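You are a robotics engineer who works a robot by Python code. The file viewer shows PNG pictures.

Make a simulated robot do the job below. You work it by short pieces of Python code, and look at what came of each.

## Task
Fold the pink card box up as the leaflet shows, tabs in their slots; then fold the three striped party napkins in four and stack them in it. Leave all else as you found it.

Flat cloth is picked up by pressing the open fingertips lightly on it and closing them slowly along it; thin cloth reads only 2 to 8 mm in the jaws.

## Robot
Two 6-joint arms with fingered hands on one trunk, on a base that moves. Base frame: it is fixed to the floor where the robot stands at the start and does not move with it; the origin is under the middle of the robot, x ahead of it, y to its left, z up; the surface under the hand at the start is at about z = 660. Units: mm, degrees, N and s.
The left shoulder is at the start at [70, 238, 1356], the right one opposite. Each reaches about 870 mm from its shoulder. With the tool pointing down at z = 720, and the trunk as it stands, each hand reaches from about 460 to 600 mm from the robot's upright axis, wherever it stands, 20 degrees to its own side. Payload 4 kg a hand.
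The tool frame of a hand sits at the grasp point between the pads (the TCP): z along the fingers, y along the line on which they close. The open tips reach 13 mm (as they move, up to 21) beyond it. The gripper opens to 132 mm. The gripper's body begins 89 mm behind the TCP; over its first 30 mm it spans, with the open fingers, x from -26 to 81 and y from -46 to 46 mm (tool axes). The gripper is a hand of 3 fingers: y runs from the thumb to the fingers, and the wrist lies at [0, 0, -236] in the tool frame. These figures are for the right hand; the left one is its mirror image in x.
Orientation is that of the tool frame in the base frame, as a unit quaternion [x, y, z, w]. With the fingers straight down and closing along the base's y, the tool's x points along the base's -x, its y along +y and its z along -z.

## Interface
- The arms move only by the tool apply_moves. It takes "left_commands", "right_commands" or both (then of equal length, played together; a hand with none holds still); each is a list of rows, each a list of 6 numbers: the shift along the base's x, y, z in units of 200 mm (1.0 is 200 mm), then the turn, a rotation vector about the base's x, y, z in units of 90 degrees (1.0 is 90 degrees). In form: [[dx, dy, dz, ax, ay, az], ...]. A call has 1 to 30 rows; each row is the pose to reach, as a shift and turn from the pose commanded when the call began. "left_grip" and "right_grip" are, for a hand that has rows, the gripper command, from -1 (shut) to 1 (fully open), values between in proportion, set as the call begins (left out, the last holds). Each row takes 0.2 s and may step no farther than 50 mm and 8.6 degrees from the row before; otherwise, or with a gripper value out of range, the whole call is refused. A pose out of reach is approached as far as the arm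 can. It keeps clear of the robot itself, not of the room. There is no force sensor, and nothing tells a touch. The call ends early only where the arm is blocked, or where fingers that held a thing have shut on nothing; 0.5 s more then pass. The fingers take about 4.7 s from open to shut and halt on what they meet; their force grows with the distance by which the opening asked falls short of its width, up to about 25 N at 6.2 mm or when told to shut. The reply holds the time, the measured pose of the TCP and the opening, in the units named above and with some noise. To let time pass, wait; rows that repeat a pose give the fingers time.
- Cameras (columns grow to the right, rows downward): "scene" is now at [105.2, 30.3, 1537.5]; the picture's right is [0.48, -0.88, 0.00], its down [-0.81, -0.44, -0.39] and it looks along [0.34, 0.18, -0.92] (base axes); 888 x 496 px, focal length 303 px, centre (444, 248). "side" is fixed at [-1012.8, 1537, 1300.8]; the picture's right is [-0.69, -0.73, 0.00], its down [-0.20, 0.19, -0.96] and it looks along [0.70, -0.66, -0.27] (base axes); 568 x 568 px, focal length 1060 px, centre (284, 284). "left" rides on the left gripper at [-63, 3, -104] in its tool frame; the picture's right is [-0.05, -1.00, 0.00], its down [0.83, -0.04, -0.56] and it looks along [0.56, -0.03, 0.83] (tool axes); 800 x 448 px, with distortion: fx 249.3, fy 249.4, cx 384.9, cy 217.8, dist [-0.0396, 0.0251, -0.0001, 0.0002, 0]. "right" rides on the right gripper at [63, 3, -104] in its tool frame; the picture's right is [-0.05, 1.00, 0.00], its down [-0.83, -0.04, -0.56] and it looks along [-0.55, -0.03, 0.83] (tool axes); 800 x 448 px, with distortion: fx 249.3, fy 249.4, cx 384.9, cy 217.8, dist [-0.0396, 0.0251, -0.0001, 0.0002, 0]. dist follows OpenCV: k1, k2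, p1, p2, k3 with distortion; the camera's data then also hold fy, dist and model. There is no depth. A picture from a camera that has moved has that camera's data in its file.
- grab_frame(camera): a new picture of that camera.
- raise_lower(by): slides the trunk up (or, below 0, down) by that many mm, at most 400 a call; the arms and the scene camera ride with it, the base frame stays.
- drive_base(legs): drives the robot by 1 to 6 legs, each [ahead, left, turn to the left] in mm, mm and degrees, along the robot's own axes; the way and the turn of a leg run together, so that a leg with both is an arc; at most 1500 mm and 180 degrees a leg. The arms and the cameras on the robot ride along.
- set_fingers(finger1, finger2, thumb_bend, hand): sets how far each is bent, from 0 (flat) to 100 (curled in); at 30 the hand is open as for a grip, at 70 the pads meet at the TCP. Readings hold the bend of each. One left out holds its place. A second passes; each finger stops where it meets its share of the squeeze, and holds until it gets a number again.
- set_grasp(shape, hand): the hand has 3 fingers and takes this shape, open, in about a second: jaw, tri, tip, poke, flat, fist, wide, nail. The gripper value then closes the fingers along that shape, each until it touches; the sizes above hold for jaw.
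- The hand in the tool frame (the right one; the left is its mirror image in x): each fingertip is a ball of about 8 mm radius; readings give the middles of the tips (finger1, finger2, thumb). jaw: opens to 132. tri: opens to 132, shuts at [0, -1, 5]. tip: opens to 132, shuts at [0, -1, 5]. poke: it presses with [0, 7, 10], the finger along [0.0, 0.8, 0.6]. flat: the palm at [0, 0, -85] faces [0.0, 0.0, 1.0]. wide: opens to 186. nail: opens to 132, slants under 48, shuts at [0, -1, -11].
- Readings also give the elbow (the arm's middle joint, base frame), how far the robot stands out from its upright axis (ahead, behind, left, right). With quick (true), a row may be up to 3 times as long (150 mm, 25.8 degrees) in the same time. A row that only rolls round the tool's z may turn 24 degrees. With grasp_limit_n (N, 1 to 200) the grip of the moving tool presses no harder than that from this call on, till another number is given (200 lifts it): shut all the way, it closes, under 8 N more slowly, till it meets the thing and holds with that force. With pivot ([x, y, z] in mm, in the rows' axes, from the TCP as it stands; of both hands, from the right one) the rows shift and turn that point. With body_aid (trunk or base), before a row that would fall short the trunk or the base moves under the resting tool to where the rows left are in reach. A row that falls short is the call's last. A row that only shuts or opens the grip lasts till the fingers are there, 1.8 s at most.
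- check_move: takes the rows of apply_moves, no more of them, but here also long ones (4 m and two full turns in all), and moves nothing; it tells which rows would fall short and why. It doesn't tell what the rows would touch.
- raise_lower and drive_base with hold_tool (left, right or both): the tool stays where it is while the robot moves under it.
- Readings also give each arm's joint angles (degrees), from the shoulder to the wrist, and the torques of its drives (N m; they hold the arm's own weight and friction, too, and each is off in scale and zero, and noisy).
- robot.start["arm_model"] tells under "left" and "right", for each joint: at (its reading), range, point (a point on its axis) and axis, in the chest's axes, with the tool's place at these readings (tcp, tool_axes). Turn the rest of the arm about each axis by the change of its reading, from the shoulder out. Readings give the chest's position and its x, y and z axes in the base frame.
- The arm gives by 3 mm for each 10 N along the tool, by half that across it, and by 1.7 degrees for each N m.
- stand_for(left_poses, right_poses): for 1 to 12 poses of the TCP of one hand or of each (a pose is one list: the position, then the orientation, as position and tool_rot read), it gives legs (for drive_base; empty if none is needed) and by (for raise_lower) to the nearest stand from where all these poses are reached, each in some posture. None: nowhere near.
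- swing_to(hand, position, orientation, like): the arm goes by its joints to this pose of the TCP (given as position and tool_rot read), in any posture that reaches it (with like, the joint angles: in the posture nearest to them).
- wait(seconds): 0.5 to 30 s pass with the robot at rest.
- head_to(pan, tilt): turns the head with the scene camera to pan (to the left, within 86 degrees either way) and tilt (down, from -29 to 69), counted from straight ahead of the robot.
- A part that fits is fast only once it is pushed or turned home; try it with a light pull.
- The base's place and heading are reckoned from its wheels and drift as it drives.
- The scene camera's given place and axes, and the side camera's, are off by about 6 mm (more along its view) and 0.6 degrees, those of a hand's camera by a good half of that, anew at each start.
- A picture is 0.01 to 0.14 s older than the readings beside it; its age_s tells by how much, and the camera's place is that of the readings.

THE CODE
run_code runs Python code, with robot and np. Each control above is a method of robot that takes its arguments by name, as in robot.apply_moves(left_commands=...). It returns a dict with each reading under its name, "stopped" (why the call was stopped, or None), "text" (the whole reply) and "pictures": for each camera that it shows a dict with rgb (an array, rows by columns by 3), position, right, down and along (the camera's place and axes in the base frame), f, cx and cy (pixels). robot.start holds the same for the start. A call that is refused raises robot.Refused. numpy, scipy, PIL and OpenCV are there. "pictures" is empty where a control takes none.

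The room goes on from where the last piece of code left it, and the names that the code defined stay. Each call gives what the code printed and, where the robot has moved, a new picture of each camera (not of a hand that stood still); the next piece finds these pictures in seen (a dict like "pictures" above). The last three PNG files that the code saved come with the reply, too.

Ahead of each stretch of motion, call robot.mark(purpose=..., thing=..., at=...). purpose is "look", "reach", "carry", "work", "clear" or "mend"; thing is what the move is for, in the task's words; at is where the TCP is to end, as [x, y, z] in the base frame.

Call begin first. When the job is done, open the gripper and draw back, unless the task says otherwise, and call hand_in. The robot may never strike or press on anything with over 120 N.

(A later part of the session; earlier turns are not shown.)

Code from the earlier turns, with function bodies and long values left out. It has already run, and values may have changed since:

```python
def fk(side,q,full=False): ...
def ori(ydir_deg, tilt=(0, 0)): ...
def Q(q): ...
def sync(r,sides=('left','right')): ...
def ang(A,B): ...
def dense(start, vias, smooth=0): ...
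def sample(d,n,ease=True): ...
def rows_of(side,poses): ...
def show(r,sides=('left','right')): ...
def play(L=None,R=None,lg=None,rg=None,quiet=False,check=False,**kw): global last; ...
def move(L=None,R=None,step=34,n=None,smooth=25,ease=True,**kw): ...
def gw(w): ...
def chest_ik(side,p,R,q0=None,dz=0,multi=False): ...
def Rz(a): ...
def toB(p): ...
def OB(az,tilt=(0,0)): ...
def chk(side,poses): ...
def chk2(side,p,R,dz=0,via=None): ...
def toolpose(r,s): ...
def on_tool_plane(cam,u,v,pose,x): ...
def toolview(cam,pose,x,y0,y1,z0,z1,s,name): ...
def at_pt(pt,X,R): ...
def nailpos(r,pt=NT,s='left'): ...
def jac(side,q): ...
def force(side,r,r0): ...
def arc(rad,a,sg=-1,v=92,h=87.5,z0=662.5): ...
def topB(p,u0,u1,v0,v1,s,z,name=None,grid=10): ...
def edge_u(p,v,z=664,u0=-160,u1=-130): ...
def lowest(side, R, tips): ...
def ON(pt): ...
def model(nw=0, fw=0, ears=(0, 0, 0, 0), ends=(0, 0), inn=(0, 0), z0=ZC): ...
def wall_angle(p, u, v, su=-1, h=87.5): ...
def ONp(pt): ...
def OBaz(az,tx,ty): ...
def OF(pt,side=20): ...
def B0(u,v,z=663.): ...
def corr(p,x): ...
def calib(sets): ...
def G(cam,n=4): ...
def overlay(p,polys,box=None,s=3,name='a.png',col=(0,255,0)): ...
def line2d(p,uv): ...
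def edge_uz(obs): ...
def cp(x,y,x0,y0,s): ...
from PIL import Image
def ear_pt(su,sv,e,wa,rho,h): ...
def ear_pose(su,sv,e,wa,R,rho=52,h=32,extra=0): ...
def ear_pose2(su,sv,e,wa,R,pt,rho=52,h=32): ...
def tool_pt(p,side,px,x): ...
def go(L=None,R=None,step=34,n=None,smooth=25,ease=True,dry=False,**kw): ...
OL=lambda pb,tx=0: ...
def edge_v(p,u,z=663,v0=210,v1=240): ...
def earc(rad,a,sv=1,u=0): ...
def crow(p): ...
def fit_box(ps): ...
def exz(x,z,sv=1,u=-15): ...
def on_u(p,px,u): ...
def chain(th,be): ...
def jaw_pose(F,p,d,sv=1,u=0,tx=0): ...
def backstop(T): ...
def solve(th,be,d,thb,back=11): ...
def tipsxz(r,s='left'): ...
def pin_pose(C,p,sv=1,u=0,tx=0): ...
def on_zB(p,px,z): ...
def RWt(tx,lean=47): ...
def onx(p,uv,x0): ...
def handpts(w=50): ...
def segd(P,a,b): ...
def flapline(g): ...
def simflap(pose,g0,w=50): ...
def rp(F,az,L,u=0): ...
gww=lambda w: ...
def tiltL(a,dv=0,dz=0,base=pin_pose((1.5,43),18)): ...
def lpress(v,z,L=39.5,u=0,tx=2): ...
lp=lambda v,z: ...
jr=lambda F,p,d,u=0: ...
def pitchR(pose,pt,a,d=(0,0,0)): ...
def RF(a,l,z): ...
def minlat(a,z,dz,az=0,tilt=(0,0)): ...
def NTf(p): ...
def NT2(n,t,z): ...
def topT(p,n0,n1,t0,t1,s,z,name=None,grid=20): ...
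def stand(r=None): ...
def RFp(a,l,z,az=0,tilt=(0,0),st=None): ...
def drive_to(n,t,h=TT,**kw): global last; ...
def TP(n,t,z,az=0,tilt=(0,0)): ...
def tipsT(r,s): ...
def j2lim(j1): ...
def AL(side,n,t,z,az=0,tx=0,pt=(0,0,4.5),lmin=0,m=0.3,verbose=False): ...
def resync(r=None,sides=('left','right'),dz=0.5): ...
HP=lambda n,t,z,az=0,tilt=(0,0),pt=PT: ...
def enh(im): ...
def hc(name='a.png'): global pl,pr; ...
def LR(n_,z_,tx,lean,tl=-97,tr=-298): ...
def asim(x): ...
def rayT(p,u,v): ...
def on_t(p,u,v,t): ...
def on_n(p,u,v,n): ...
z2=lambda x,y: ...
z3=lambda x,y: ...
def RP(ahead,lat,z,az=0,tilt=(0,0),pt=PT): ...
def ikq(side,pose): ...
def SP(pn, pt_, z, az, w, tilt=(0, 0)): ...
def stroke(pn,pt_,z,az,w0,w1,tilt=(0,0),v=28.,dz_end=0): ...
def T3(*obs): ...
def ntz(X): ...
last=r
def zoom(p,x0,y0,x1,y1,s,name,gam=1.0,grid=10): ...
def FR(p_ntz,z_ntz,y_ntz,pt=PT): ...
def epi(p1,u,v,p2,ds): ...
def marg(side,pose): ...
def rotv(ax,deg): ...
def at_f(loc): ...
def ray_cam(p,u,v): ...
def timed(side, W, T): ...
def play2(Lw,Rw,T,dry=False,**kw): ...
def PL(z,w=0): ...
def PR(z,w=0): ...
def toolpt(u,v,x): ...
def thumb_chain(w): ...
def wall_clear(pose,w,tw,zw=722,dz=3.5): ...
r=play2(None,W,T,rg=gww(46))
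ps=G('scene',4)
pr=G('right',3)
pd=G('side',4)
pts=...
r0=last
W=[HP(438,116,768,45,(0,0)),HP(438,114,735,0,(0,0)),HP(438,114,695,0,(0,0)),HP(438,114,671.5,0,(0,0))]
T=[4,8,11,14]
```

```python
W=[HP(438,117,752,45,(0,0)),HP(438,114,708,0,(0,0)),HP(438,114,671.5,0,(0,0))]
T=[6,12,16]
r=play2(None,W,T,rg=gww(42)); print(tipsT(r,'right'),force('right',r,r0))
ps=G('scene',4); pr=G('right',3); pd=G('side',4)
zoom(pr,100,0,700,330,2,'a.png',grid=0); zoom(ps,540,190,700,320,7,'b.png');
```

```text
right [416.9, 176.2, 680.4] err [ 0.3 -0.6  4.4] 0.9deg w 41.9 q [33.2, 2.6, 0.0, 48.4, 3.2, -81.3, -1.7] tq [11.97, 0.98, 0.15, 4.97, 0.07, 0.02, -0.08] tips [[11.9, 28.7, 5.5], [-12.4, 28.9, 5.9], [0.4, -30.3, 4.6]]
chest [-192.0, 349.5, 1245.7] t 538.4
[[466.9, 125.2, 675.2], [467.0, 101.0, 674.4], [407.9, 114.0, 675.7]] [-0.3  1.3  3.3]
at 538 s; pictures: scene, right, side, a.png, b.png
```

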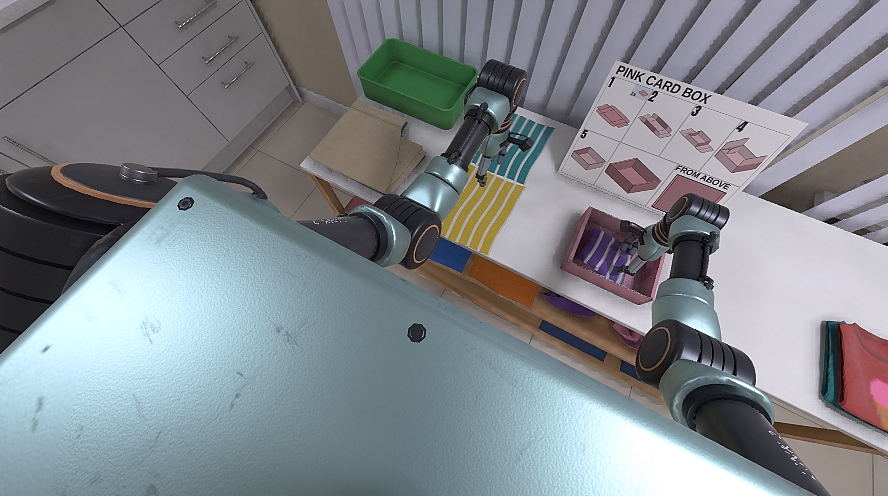

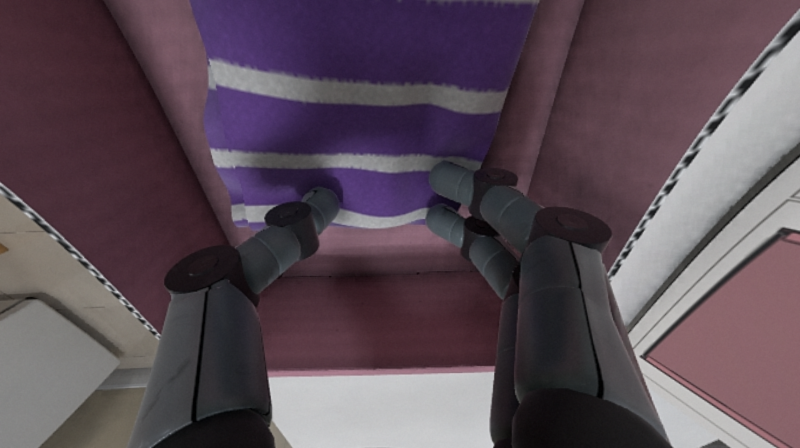

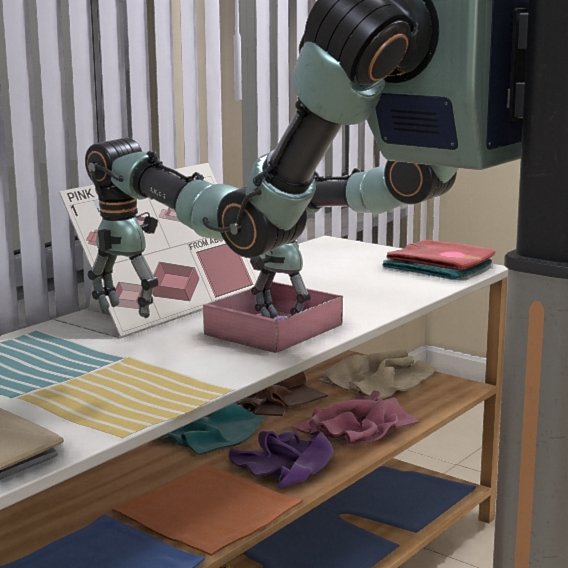

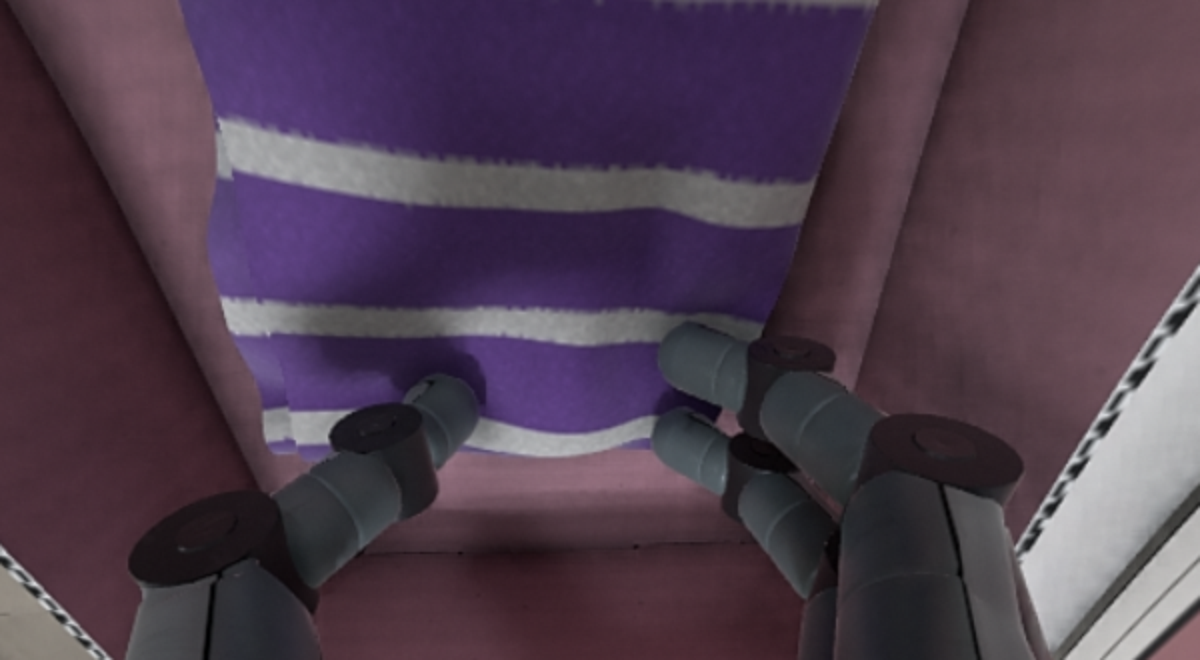

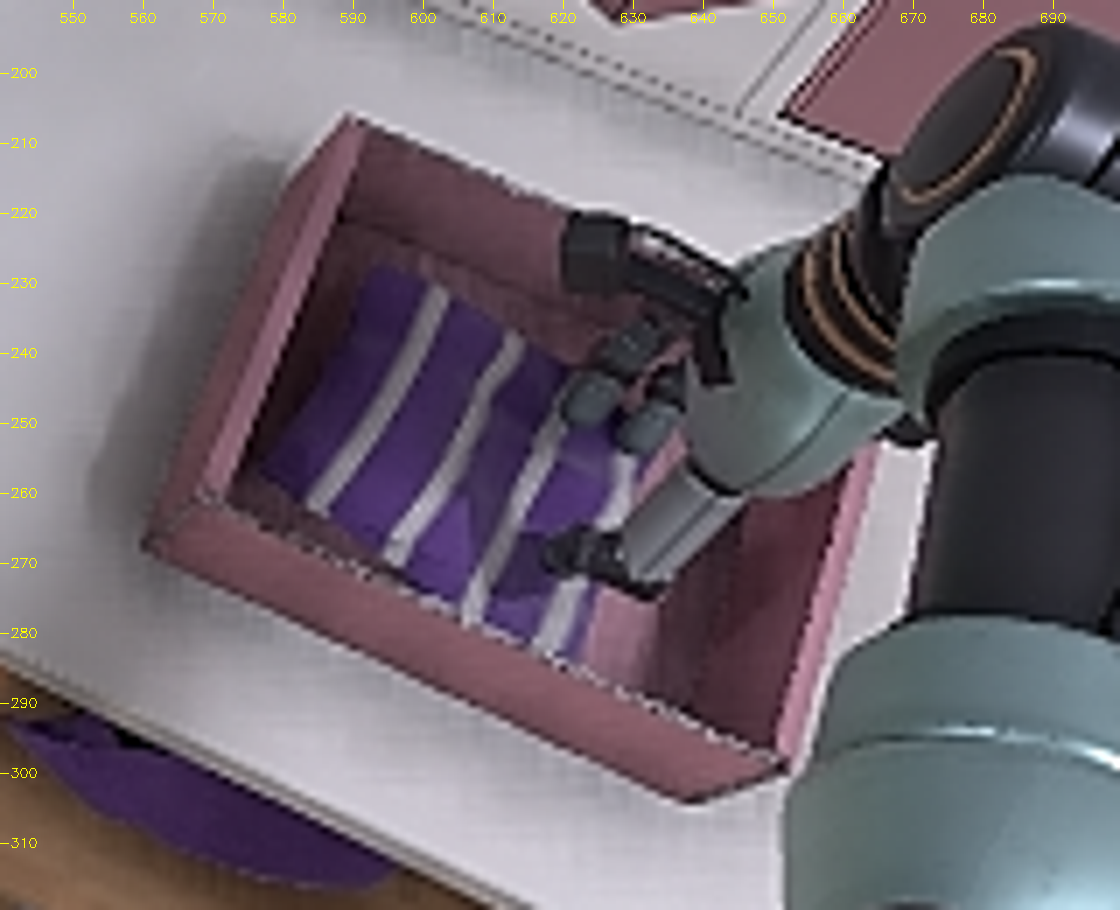

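```python
pl=G('left',3)
Image.fromarray(np.hstack([topT(pl,260,820,410,720,2,662,None,20),topT(ps,260,820,410,720,2,662,None,20)])).save('a.png')
Image.fromarray(topT(pl,270,560,420,710,4,662,None,10)).save('b.png')
```

```text
at 538 s; pictures: a.png, b.png
```

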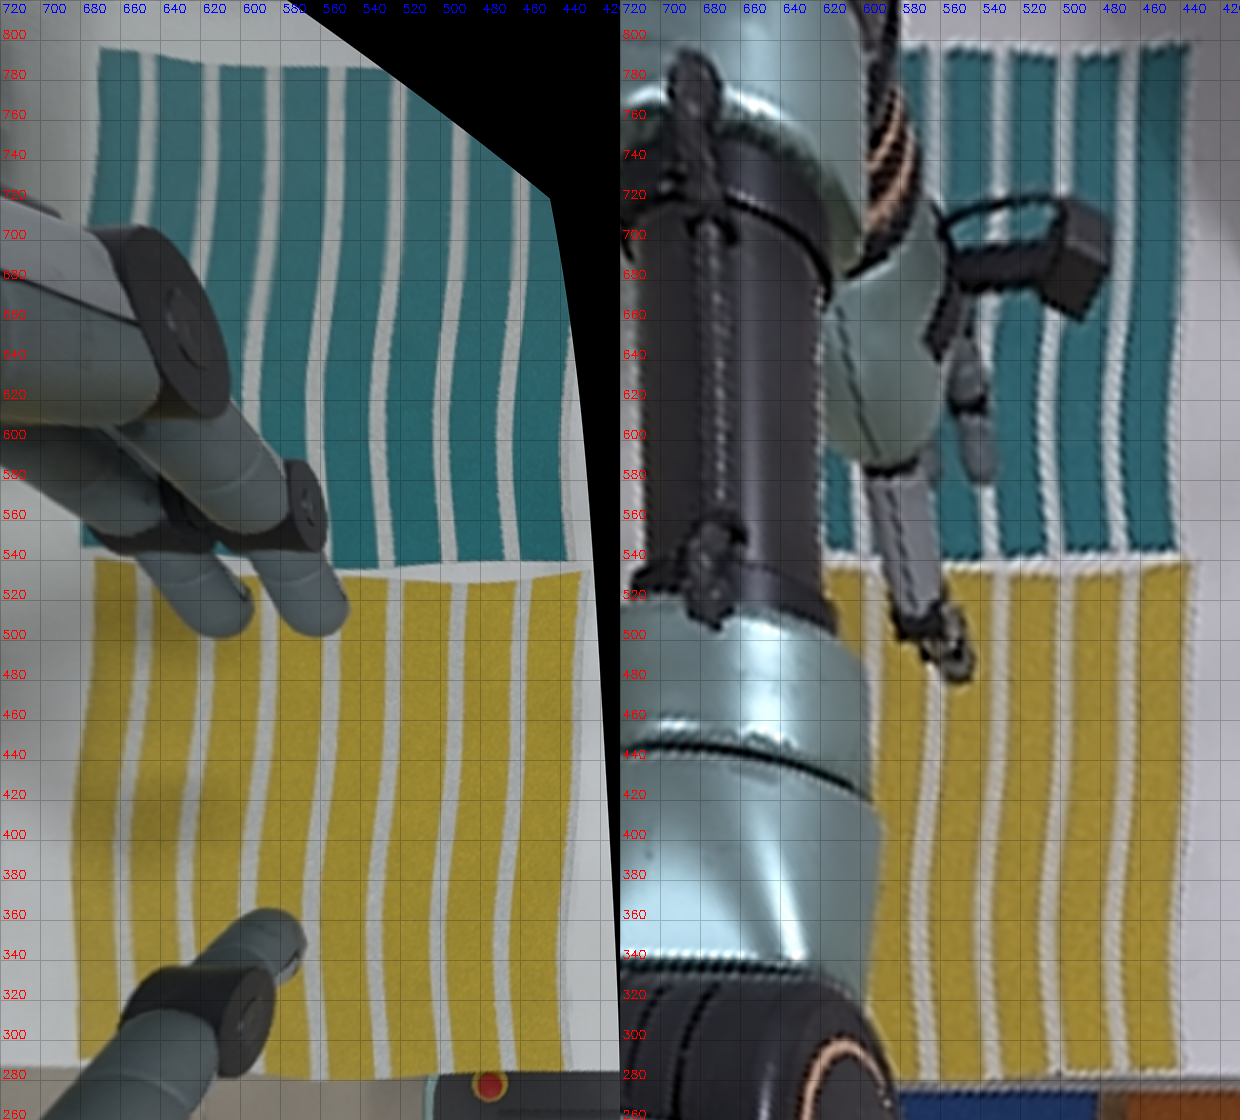

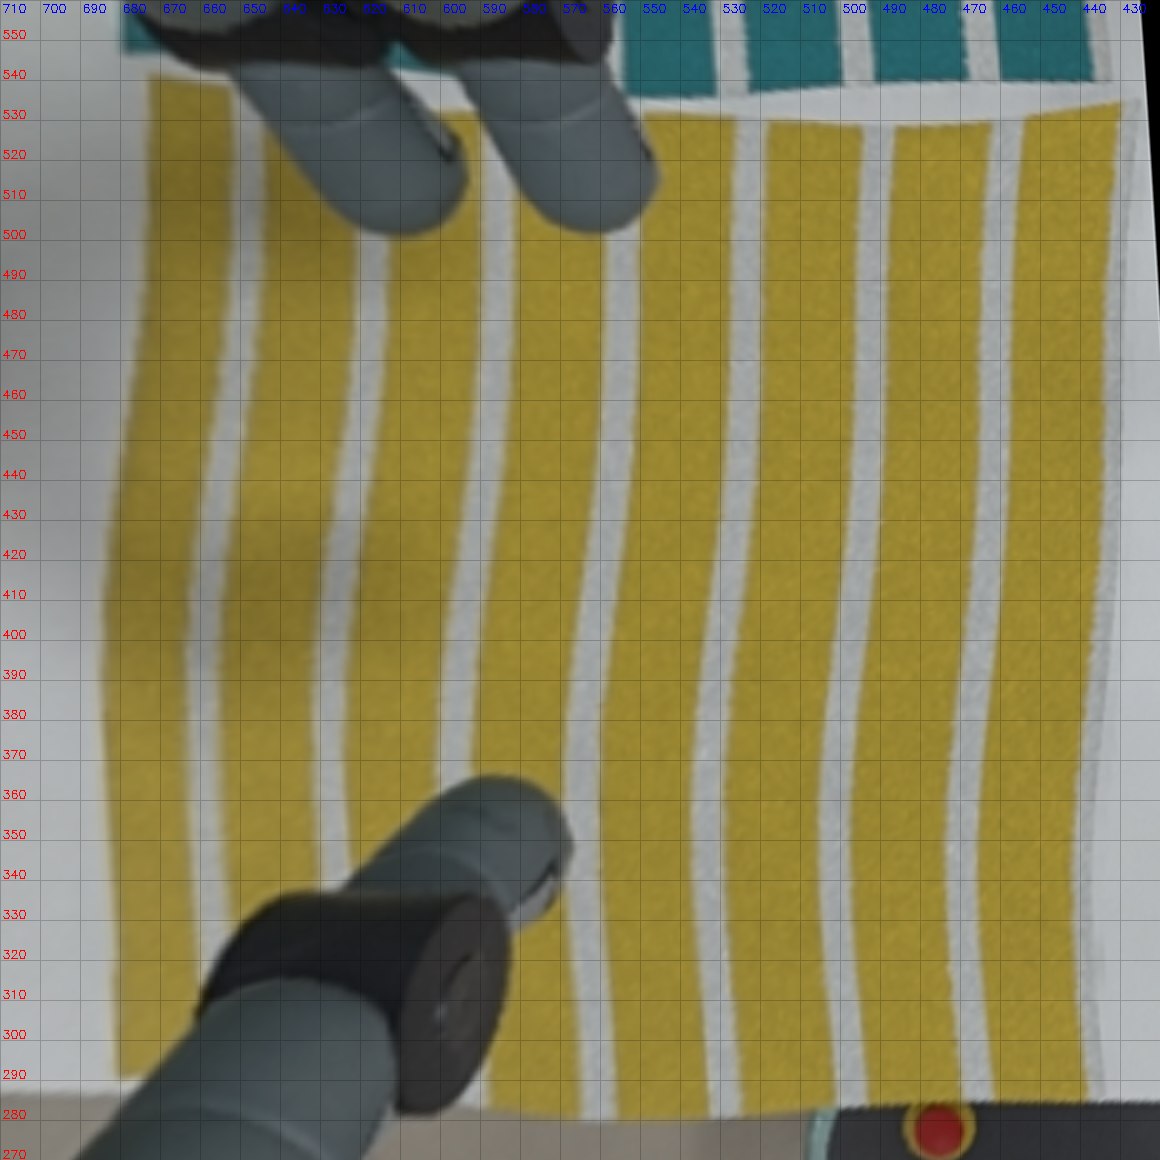

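```python
x,y,h=stand(); n0,t0=NTf([x,y]); print(n0,t0)
for s,l,a in(('left',100,578),('right',-100,571)):
    for z in(750,700,668): AL(s,n0+a,t0+l,z,0,0,verbose=True)
Rw=[HP(438,116,725,0,(0,0)),HP(436,165,756,0,(0,-3)),AL('right',n0+571,t0-100,750,0,0,m=0.6)]
Lw=[HP(n0+580,t0+135,785,0,(0,4)),HP(n0+579,t0+118,768,0,(0,6)),AL('left',n0+578,t0+100,752,0,0,m=0.6)]
T=[3,6,10]
play2(Lw,Rw,T,dry=True)
robot.mark(purpose='reach',thing='yellow striped napkin',at=NT2(406,458,754).round().tolist())
r=play2(Lw,Rw,T,rg=gww(62))
r=drive_to(-165,554); resync()
ps=G('scene',4); hc('c.png')
Image.fromarray(np.hstack([topT(pl,270,560,540,710,4,662,None,10),topT(pr,270,560,410,580,4,662,None,10)])).save('a.png')
zoom(ps,590,240,760,380,6,'b.png'); print(tipsT(r,'left'),tipsT(r,'right'))
```

```text
-139.76333712983873 373.3219248776195
left (np.float64(438.23666287016124), np.float64(473.3219248776195), 750) lean 7.0 [ 33. -12.   0.  60.  -3. -93.   7.] e 0.0
left (np.float64(438.23666287016124), np.float64(473.3219248776195), 700) lean 2.0 [ 35. -13.   0.  47.  -9. -83.   9.] e 0.0
left (np.float64(438.23666287016124), np.float64(473.3219248776195), 668) lean 0.0 [ 39. -13.   0.  34. -10. -74.  11.] e 0.0
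right (np.float64(431.23666287016124), np.float64(273.3219248776195), 750) lean 10.0 [ 31. -12.   0.  63.   0. -93.   6.] e 0.0
right (np.float64(431.23666287016124), np.float64(273.3219248776195), 700) lean 6.0 [ 33. -12.   0.  51.  -4. -84.   7.] e 0.0
right (np.float64(431.23666287016124), np.float64(273.3219248776195), 668) lean 0.0 [ 37. -14.   0.  38. -11. -76.  11.] e 0.0
in reach
left [364.2, 532.0, 755.8] err [-0.1 -0.9 -0.7] 0.6deg w 61.8 q [31.7, -12.2, 0.0, 62.6, -2.4, -93.2, 6.7] tq [17.51, -3.38, 0.49, 4.07, 0.12, -0.06, -0.02] tips [[-12.5, 39.7, 5.2], [12.4, 38.2, 5.8], [-0.1, -39.9, 3.9]]
right [386.6, 332.7, 758.4] err [-0.2  0.1  4. ] 0.9deg w 62.1 q [30.3, -11.3, 0.0, 65.1, 0.9, -94.6, 5.9] tq [11.95, -2.75, -0.17, 6.46, 0.25, -0.02, -0.06] tips [[11.7, 38.4, 4.9], [-11.8, 39.7, 4.8], [0.4, -39.8, 3.7]]
chest [-191.5, 349.3, 1245.6] t 541.0
leg [-25.2, 180.7, 0.0] now [-163.8  550.6] 7.8 None
left [314.9, 701.4, 756.0] err [-1.6  2.5 -0.5] 1.0deg w 61.8 q [31.6, -12.2, 0.0, 62.7, -2.5, -93.3, 6.6] tq [17.34, -3.11, 0.5, 3.87, 0.2, 0.05, -0.03] tips [[-12.5, 39.7, 5.2], [12.4, 38.2, 5.8], [-0.1, -39.9, 3.9]]
right [337.1, 501.5, 758.8] err [0.2 3.1 4.4] 0.9deg w 62.1 q [30.5, -11.2, 0.0, 64.9, 1.2, -94.7, 5.9] tq [12.7, -3.04, 0.04, 5.59, 0.09, 0.13, -0.02] tips [[11.7, 38.4, 4.9], [-11.8, 39.7, 4.8], [0.4, -39.8, 3.7]]
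chest [-241.3, 520.2, 1245.6] t 543.0
[[453.8, 634.9, 752.9], [452.2, 659.5, 748.8], [374.1, 647.0, 751.8]] [[445.2, 459.0, 756.1], [446.4, 435.9, 751.8], [366.9, 448.2, 755.3]]
at 543 s; pictures: scene, right, left, side, c.png, a.png, b.png
```

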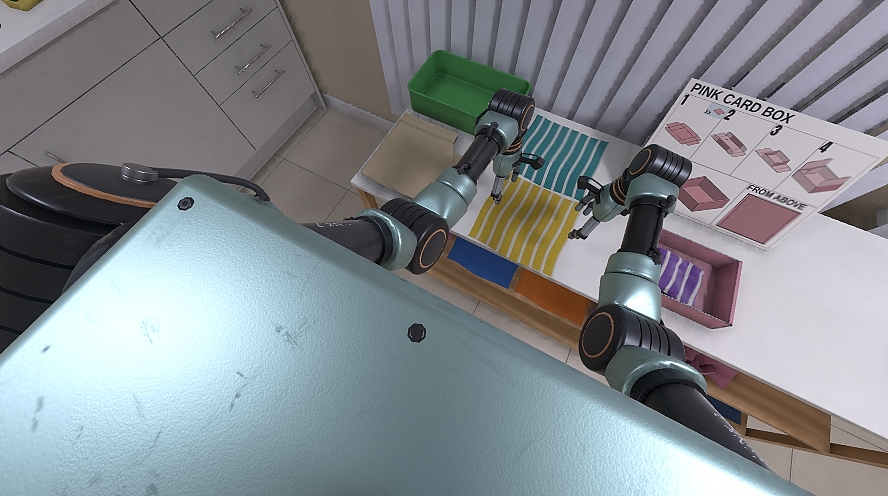

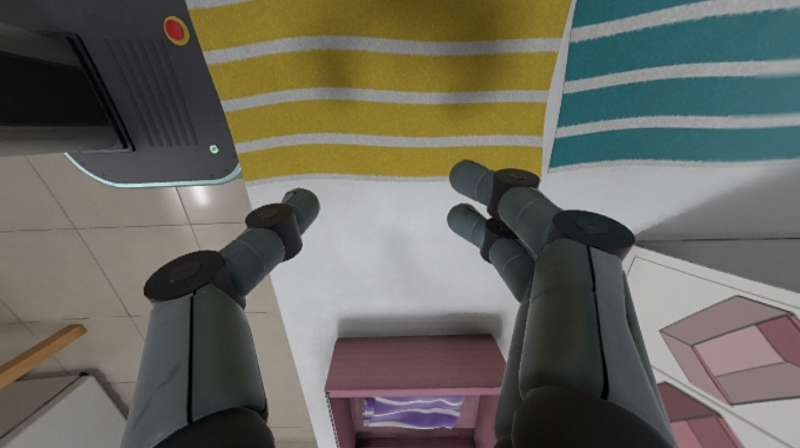

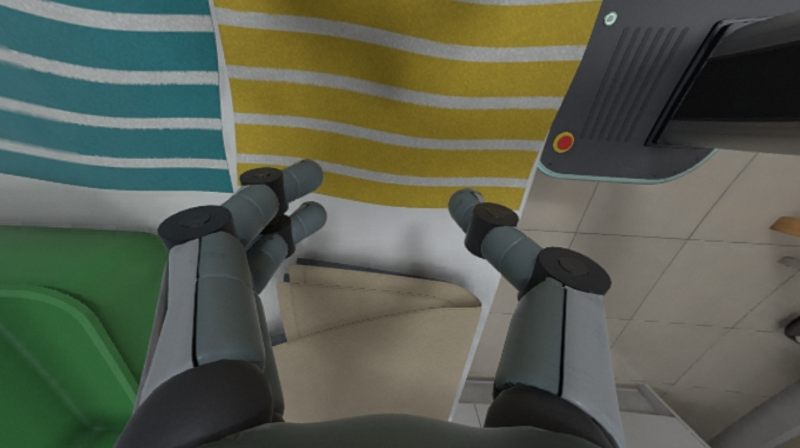

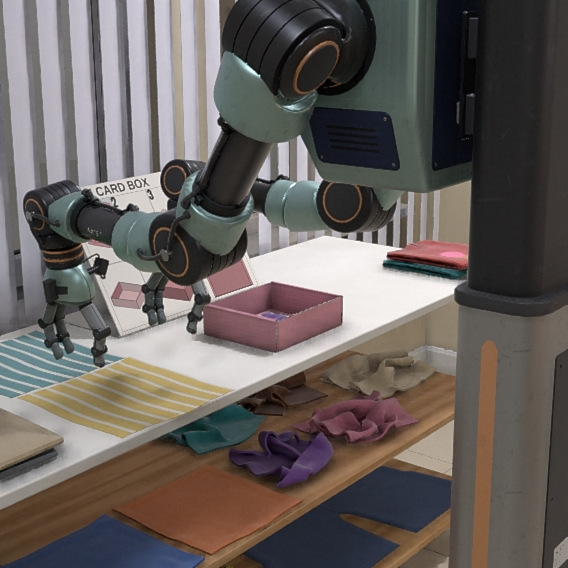

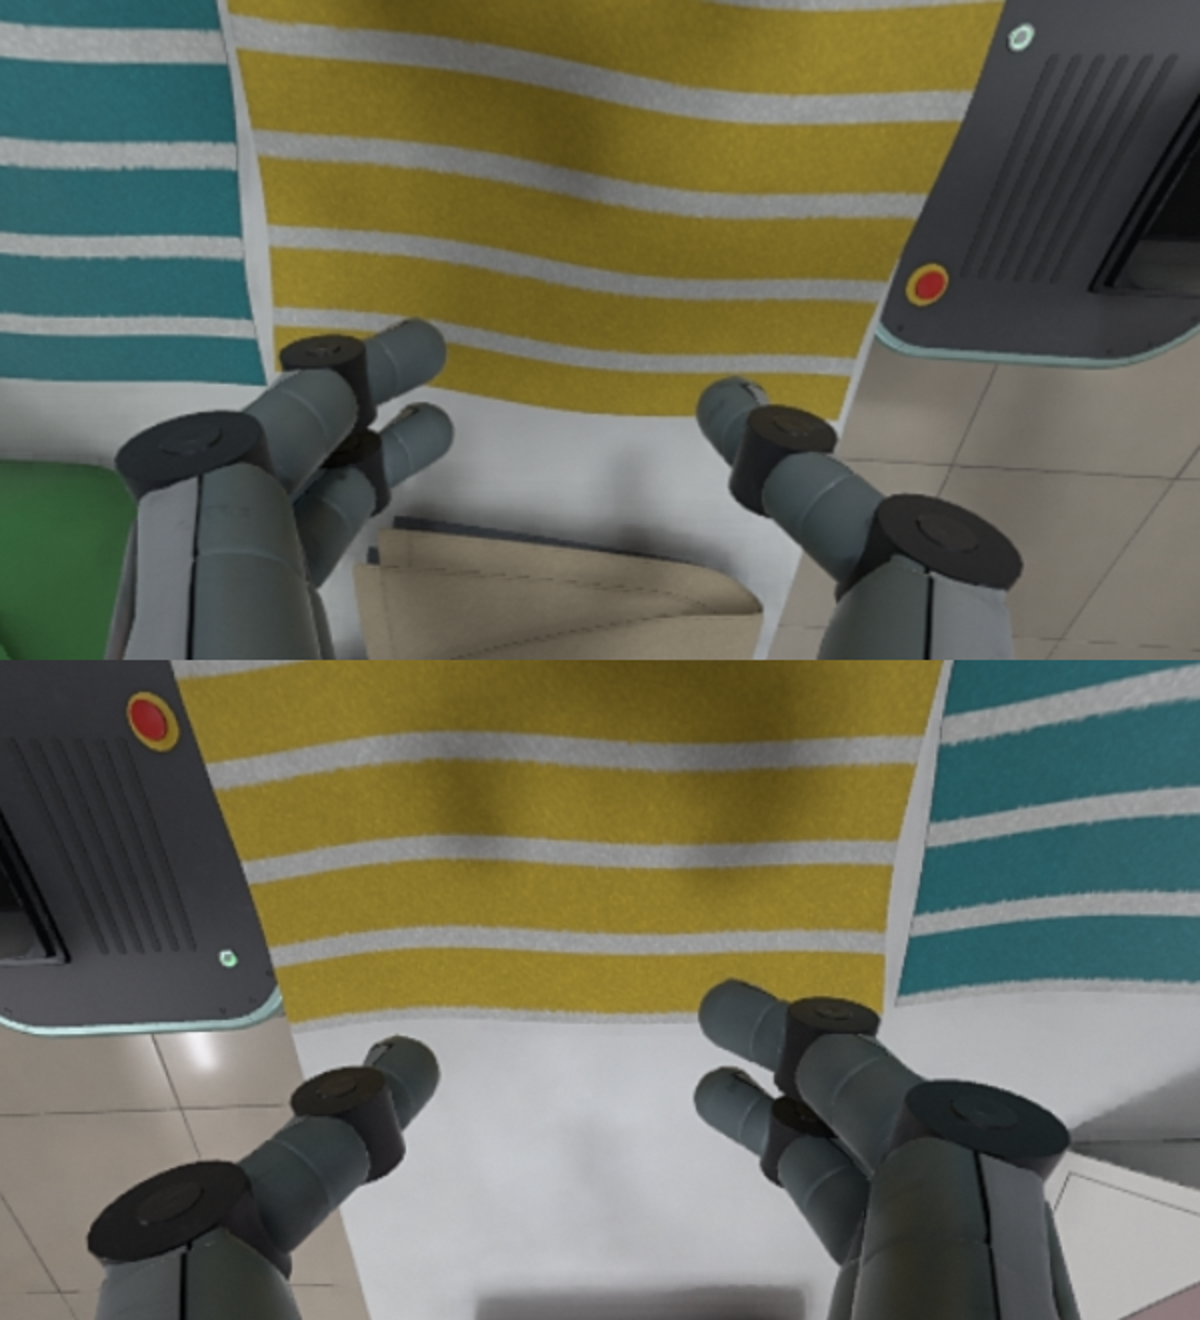

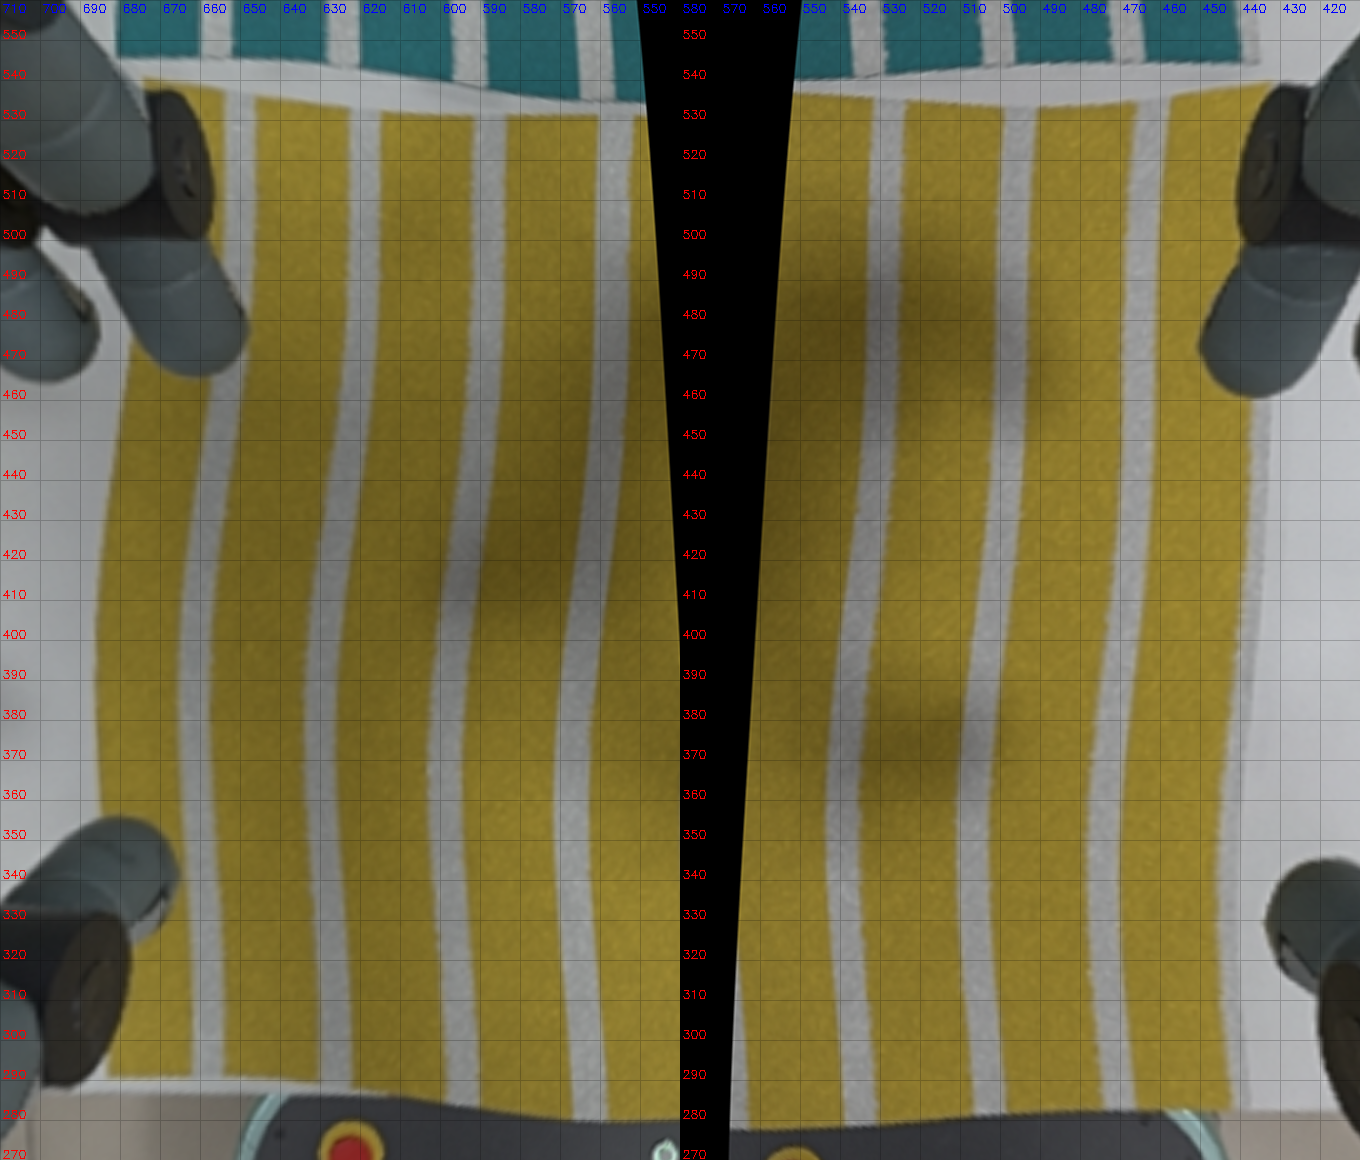

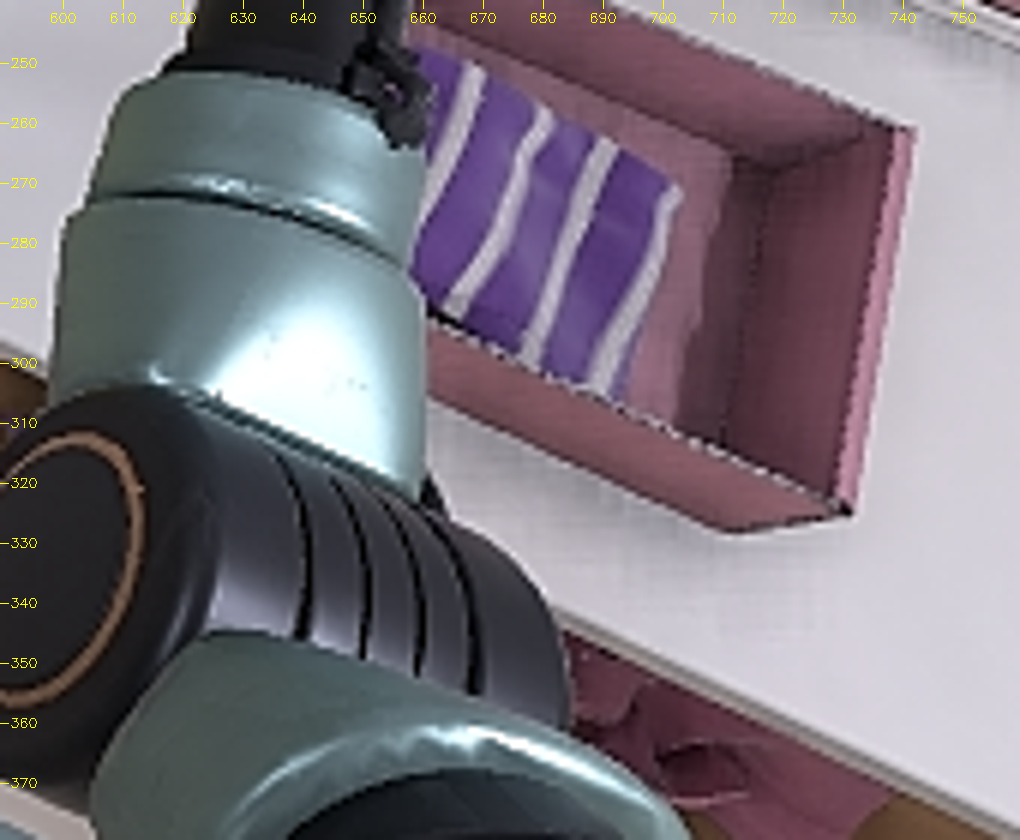

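```python
r0=last
Lw=[AL('left',412,657,692,0,0,m=0.6,verbose=True),AL('left',412,657,668.6,0,0,m=0.4,verbose=True)]
Rw=[AL('right',406.5,460,690,0,0,m=0.6,verbose=True),AL('right',406.5,460,666.8,0,0,m=0.4,verbose=True)]
def pred(side,pose,dz):
    P,R=pose; return [np.round(ntz(P+R@np.array(t))+[0,0,dz],1).tolist() for t in last[side+'_fingertips']]
print(pred('left',Lw[-1],0.3),pred('right',Rw[-1],3.3))
```

```text
left (412, 657, 692) lean 1.0 [ 35. -13.   0.  47.  -9. -82.   9.] e 0.0
left (412, 657, 668.6) lean 0.0 [ 37. -12.   0.  38. -10. -76.  10.] e 0.0
right (406.5, 460, 690) lean 8.0 [ 33. -12.   0.  48.  -2. -81.   7.] e 0.0
right (406.5, 460, 666.8) lean 3.0 [ 37. -14.   0.  38.  -8. -75.  10.] e 0.0
[[451.7, 644.5, 668.2], [450.2, 669.4, 667.6], [372.1, 656.9, 669.5]] [[444.9, 471.7, 670.3], [446.2, 448.2, 669.2], [366.7, 460.4, 670.9]]
at 543 s; pictures: none, as the robot has not moved
```

```python
Lw=[HP(412,657,692,0,(-0.8,3)),HP(412,657,668.7,0,(-0.8,0))]
Rw=[HP(406.5,460,690,0,(-1.2,-9)),HP(406.5,460,666.6,0,(-1.2,-4))]
print([marg('left',w) for w in Lw],[marg('right',w) for w in Rw])
robot.mark(purpose='reach',thing='yellow striped napkin, centre line',at=Rw[-1][0].round().tolist())
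r=play2(Lw,Rw,[4,7])
for s in('left','right'): print(tipsT(r,s),force(s,r,r0))
hc('c.png')
```

```text
[(0.0, 1.0, [33.0, -12.0, 0.0, 49.0, -7.0, -82.0, 8.0]), (0.0, 1.4, [36.0, -13.0, 0.0, 40.0, -11.0, -76.0, 10.0])] [(0.0, 0.4, [32.0, -12.0, 0.0, 50.0, -1.0, -81.0, 6.0]), (0.0, 0.0, [35.0, -14.0, 0.0, 41.0, -7.0, -75.0, 9.0])]
left [312.4, 709.4, 674.6] err [ 0.9 -0.7  1.4] 0.8deg w 62.1 q [35.0, -12.7, 0.0, 42.1, -10.6, -76.6, 10.5] tq [14.64, -3.48, 0.47, 3.12, 0.11, 0.0, -0.06] tips [[-12.5, 39.7, 5.2], [12.4, 38.2, 5.8], [-0.1, -39.9, 3.9]]
right [335.1, 513.5, 675.9] err [ 0.2 -0.6  4.8] 1.1deg w 62.1 q [33.7, -13.3, 0.0, 44.1, -6.4, -76.8, 8.1] tq [11.44, -4.26, -0.17, 5.59, 0.07, -0.06, 0.0] tips [[11.7, 38.4, 4.9], [-11.8, 39.7, 4.8], [0.4, -39.8, 3.7]]
chest [-241.5, 518.9, 1245.8] t 544.8
[[452.6, 644.1, 670.3], [450.9, 668.9, 669.6], [372.9, 655.6, 669.9]] [0.5 0.9 4. ]
[[444.9, 471.3, 672.8], [446.4, 447.9, 670.9], [366.8, 459.6, 671.5]] [ 1.3 -1.4  0.4]
at 545 s; pictures: scene, right, left, side, c.png
```

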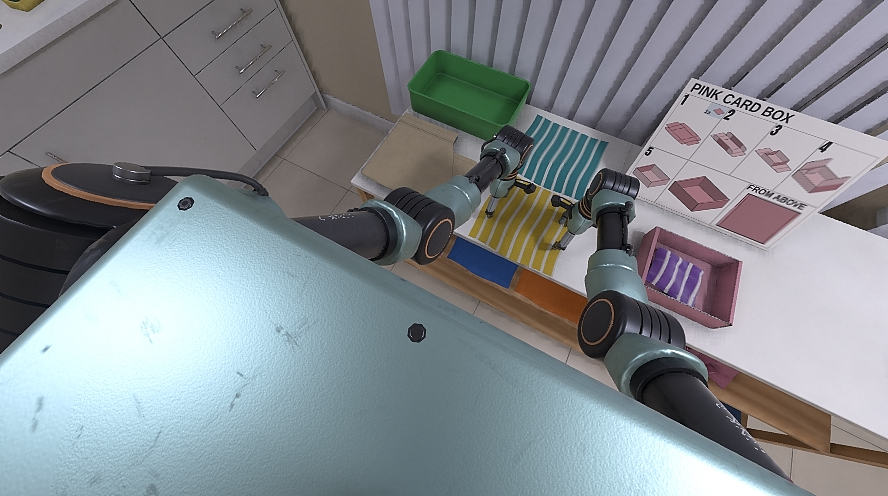

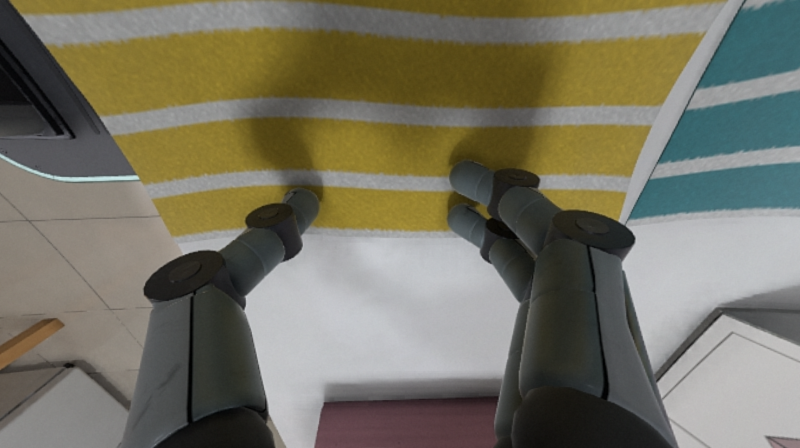

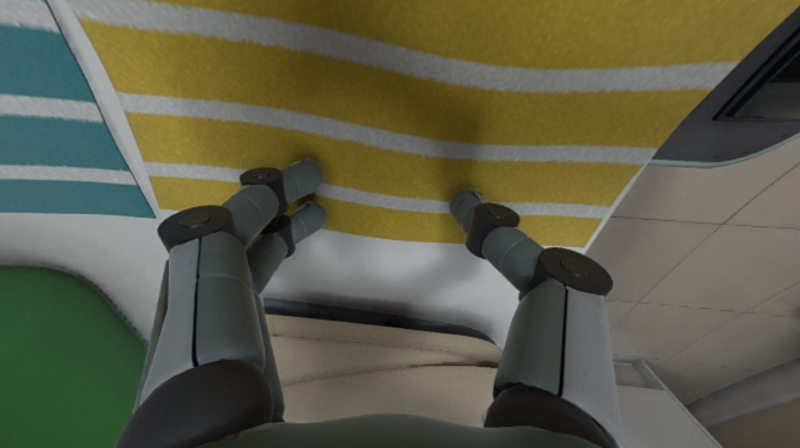

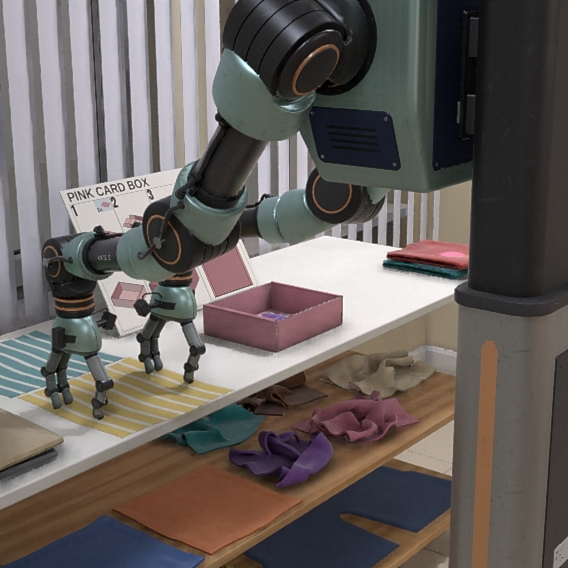

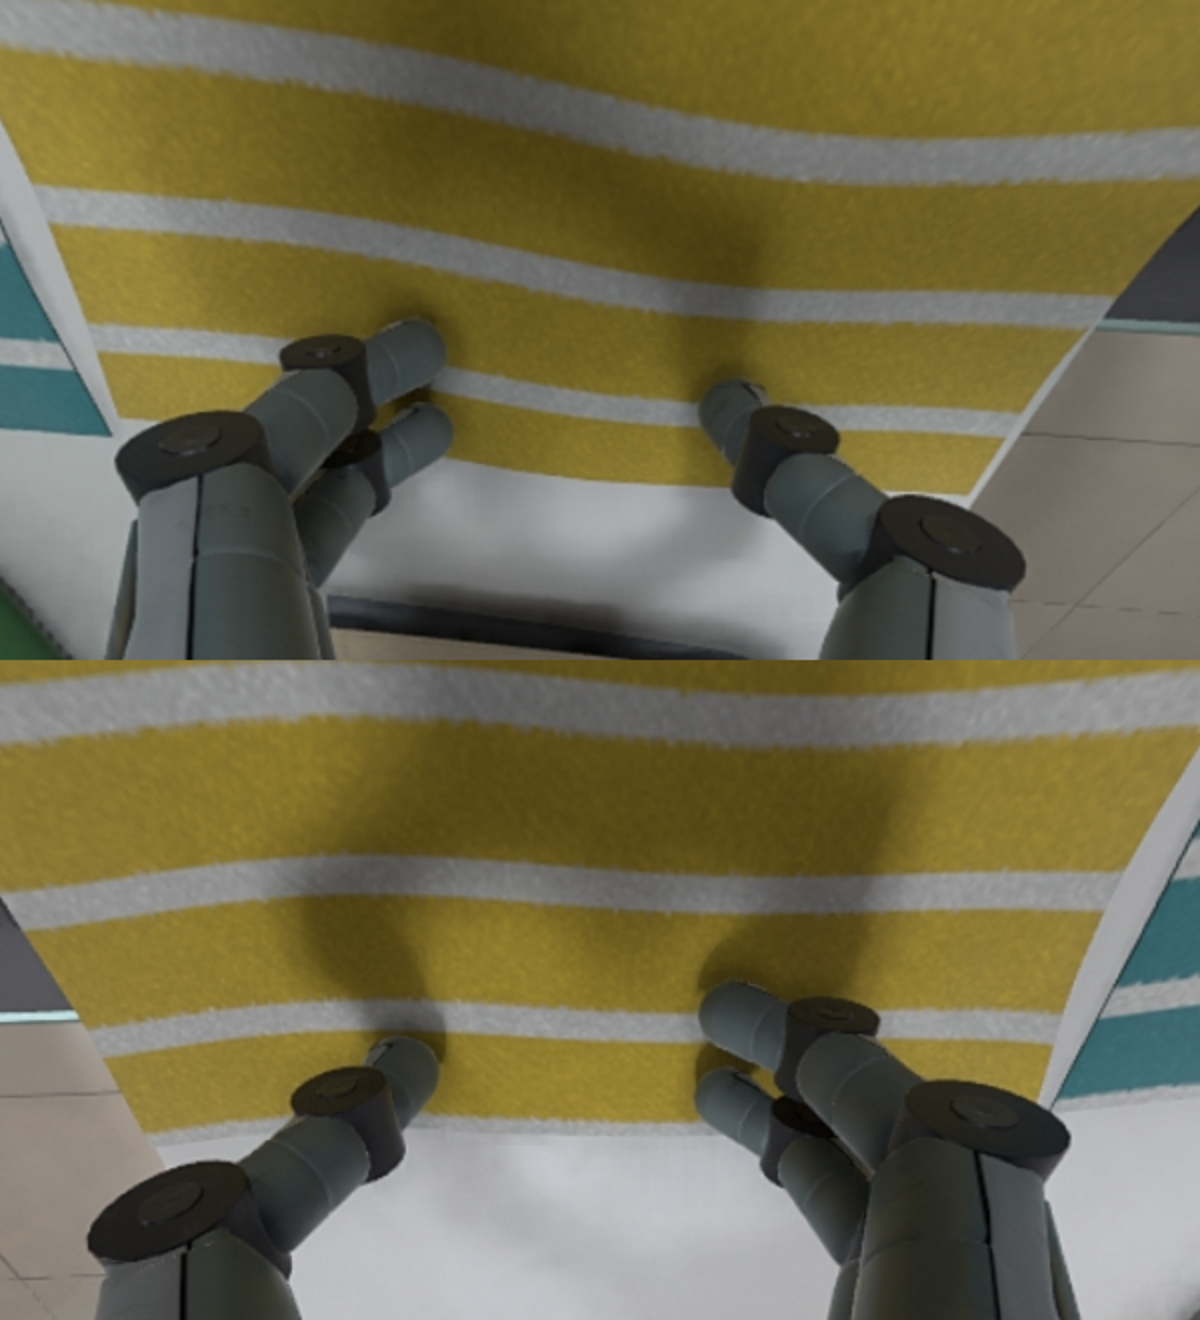

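```python
PL=HP(412,657,668.6,0,(-0.8,0)); PR=HP(406.5,460,664.4,0,(-1.5,-4))
robot.mark(purpose='work',thing='yellow striped napkin: pinch the centre line',at=PR[0].round().tolist())
r=play(R=[PR])
print(tipsT(r,'right'),force('right',r,r0))
if min(t[2] for t in tipsT(r,'right'))<670.4:
    r=play(L=[PL]*3,R=[PR]*3,lg=gw(30),rg=gww(36),grasp_limit_n=10)
    for s in('left','right'): print(tipsT(r,s),force(s,r,r0))
hc('c.png'); pd=G('side',3); zoom(pd,0,330,260,460,5,'b.png');
```

```text
right [335.6, 513.5, 675.8] err [ 0.7 -0.6  6.9] 0.8deg w 62.4 q [33.7, -13.4, 0.0, 44.1, -6.8, -76.4, 8.2] tq [10.33, -2.83, -0.15, 3.82, 0.13, 0.46, -0.02] tips [[11.7, 38.4, 4.9], [-11.8, 39.7, 4.8], [0.2, -41.0, 3.9]]
chest [-242.3, 518.9, 1245.8] t 545.4
[[445.5, 471.2, 672.9], [446.9, 447.8, 671.1], [366.1, 459.3, 670.9]] [-1.6 -1.   6.8]
at 545 s; pictures: scene, side, c.png, b.png
```

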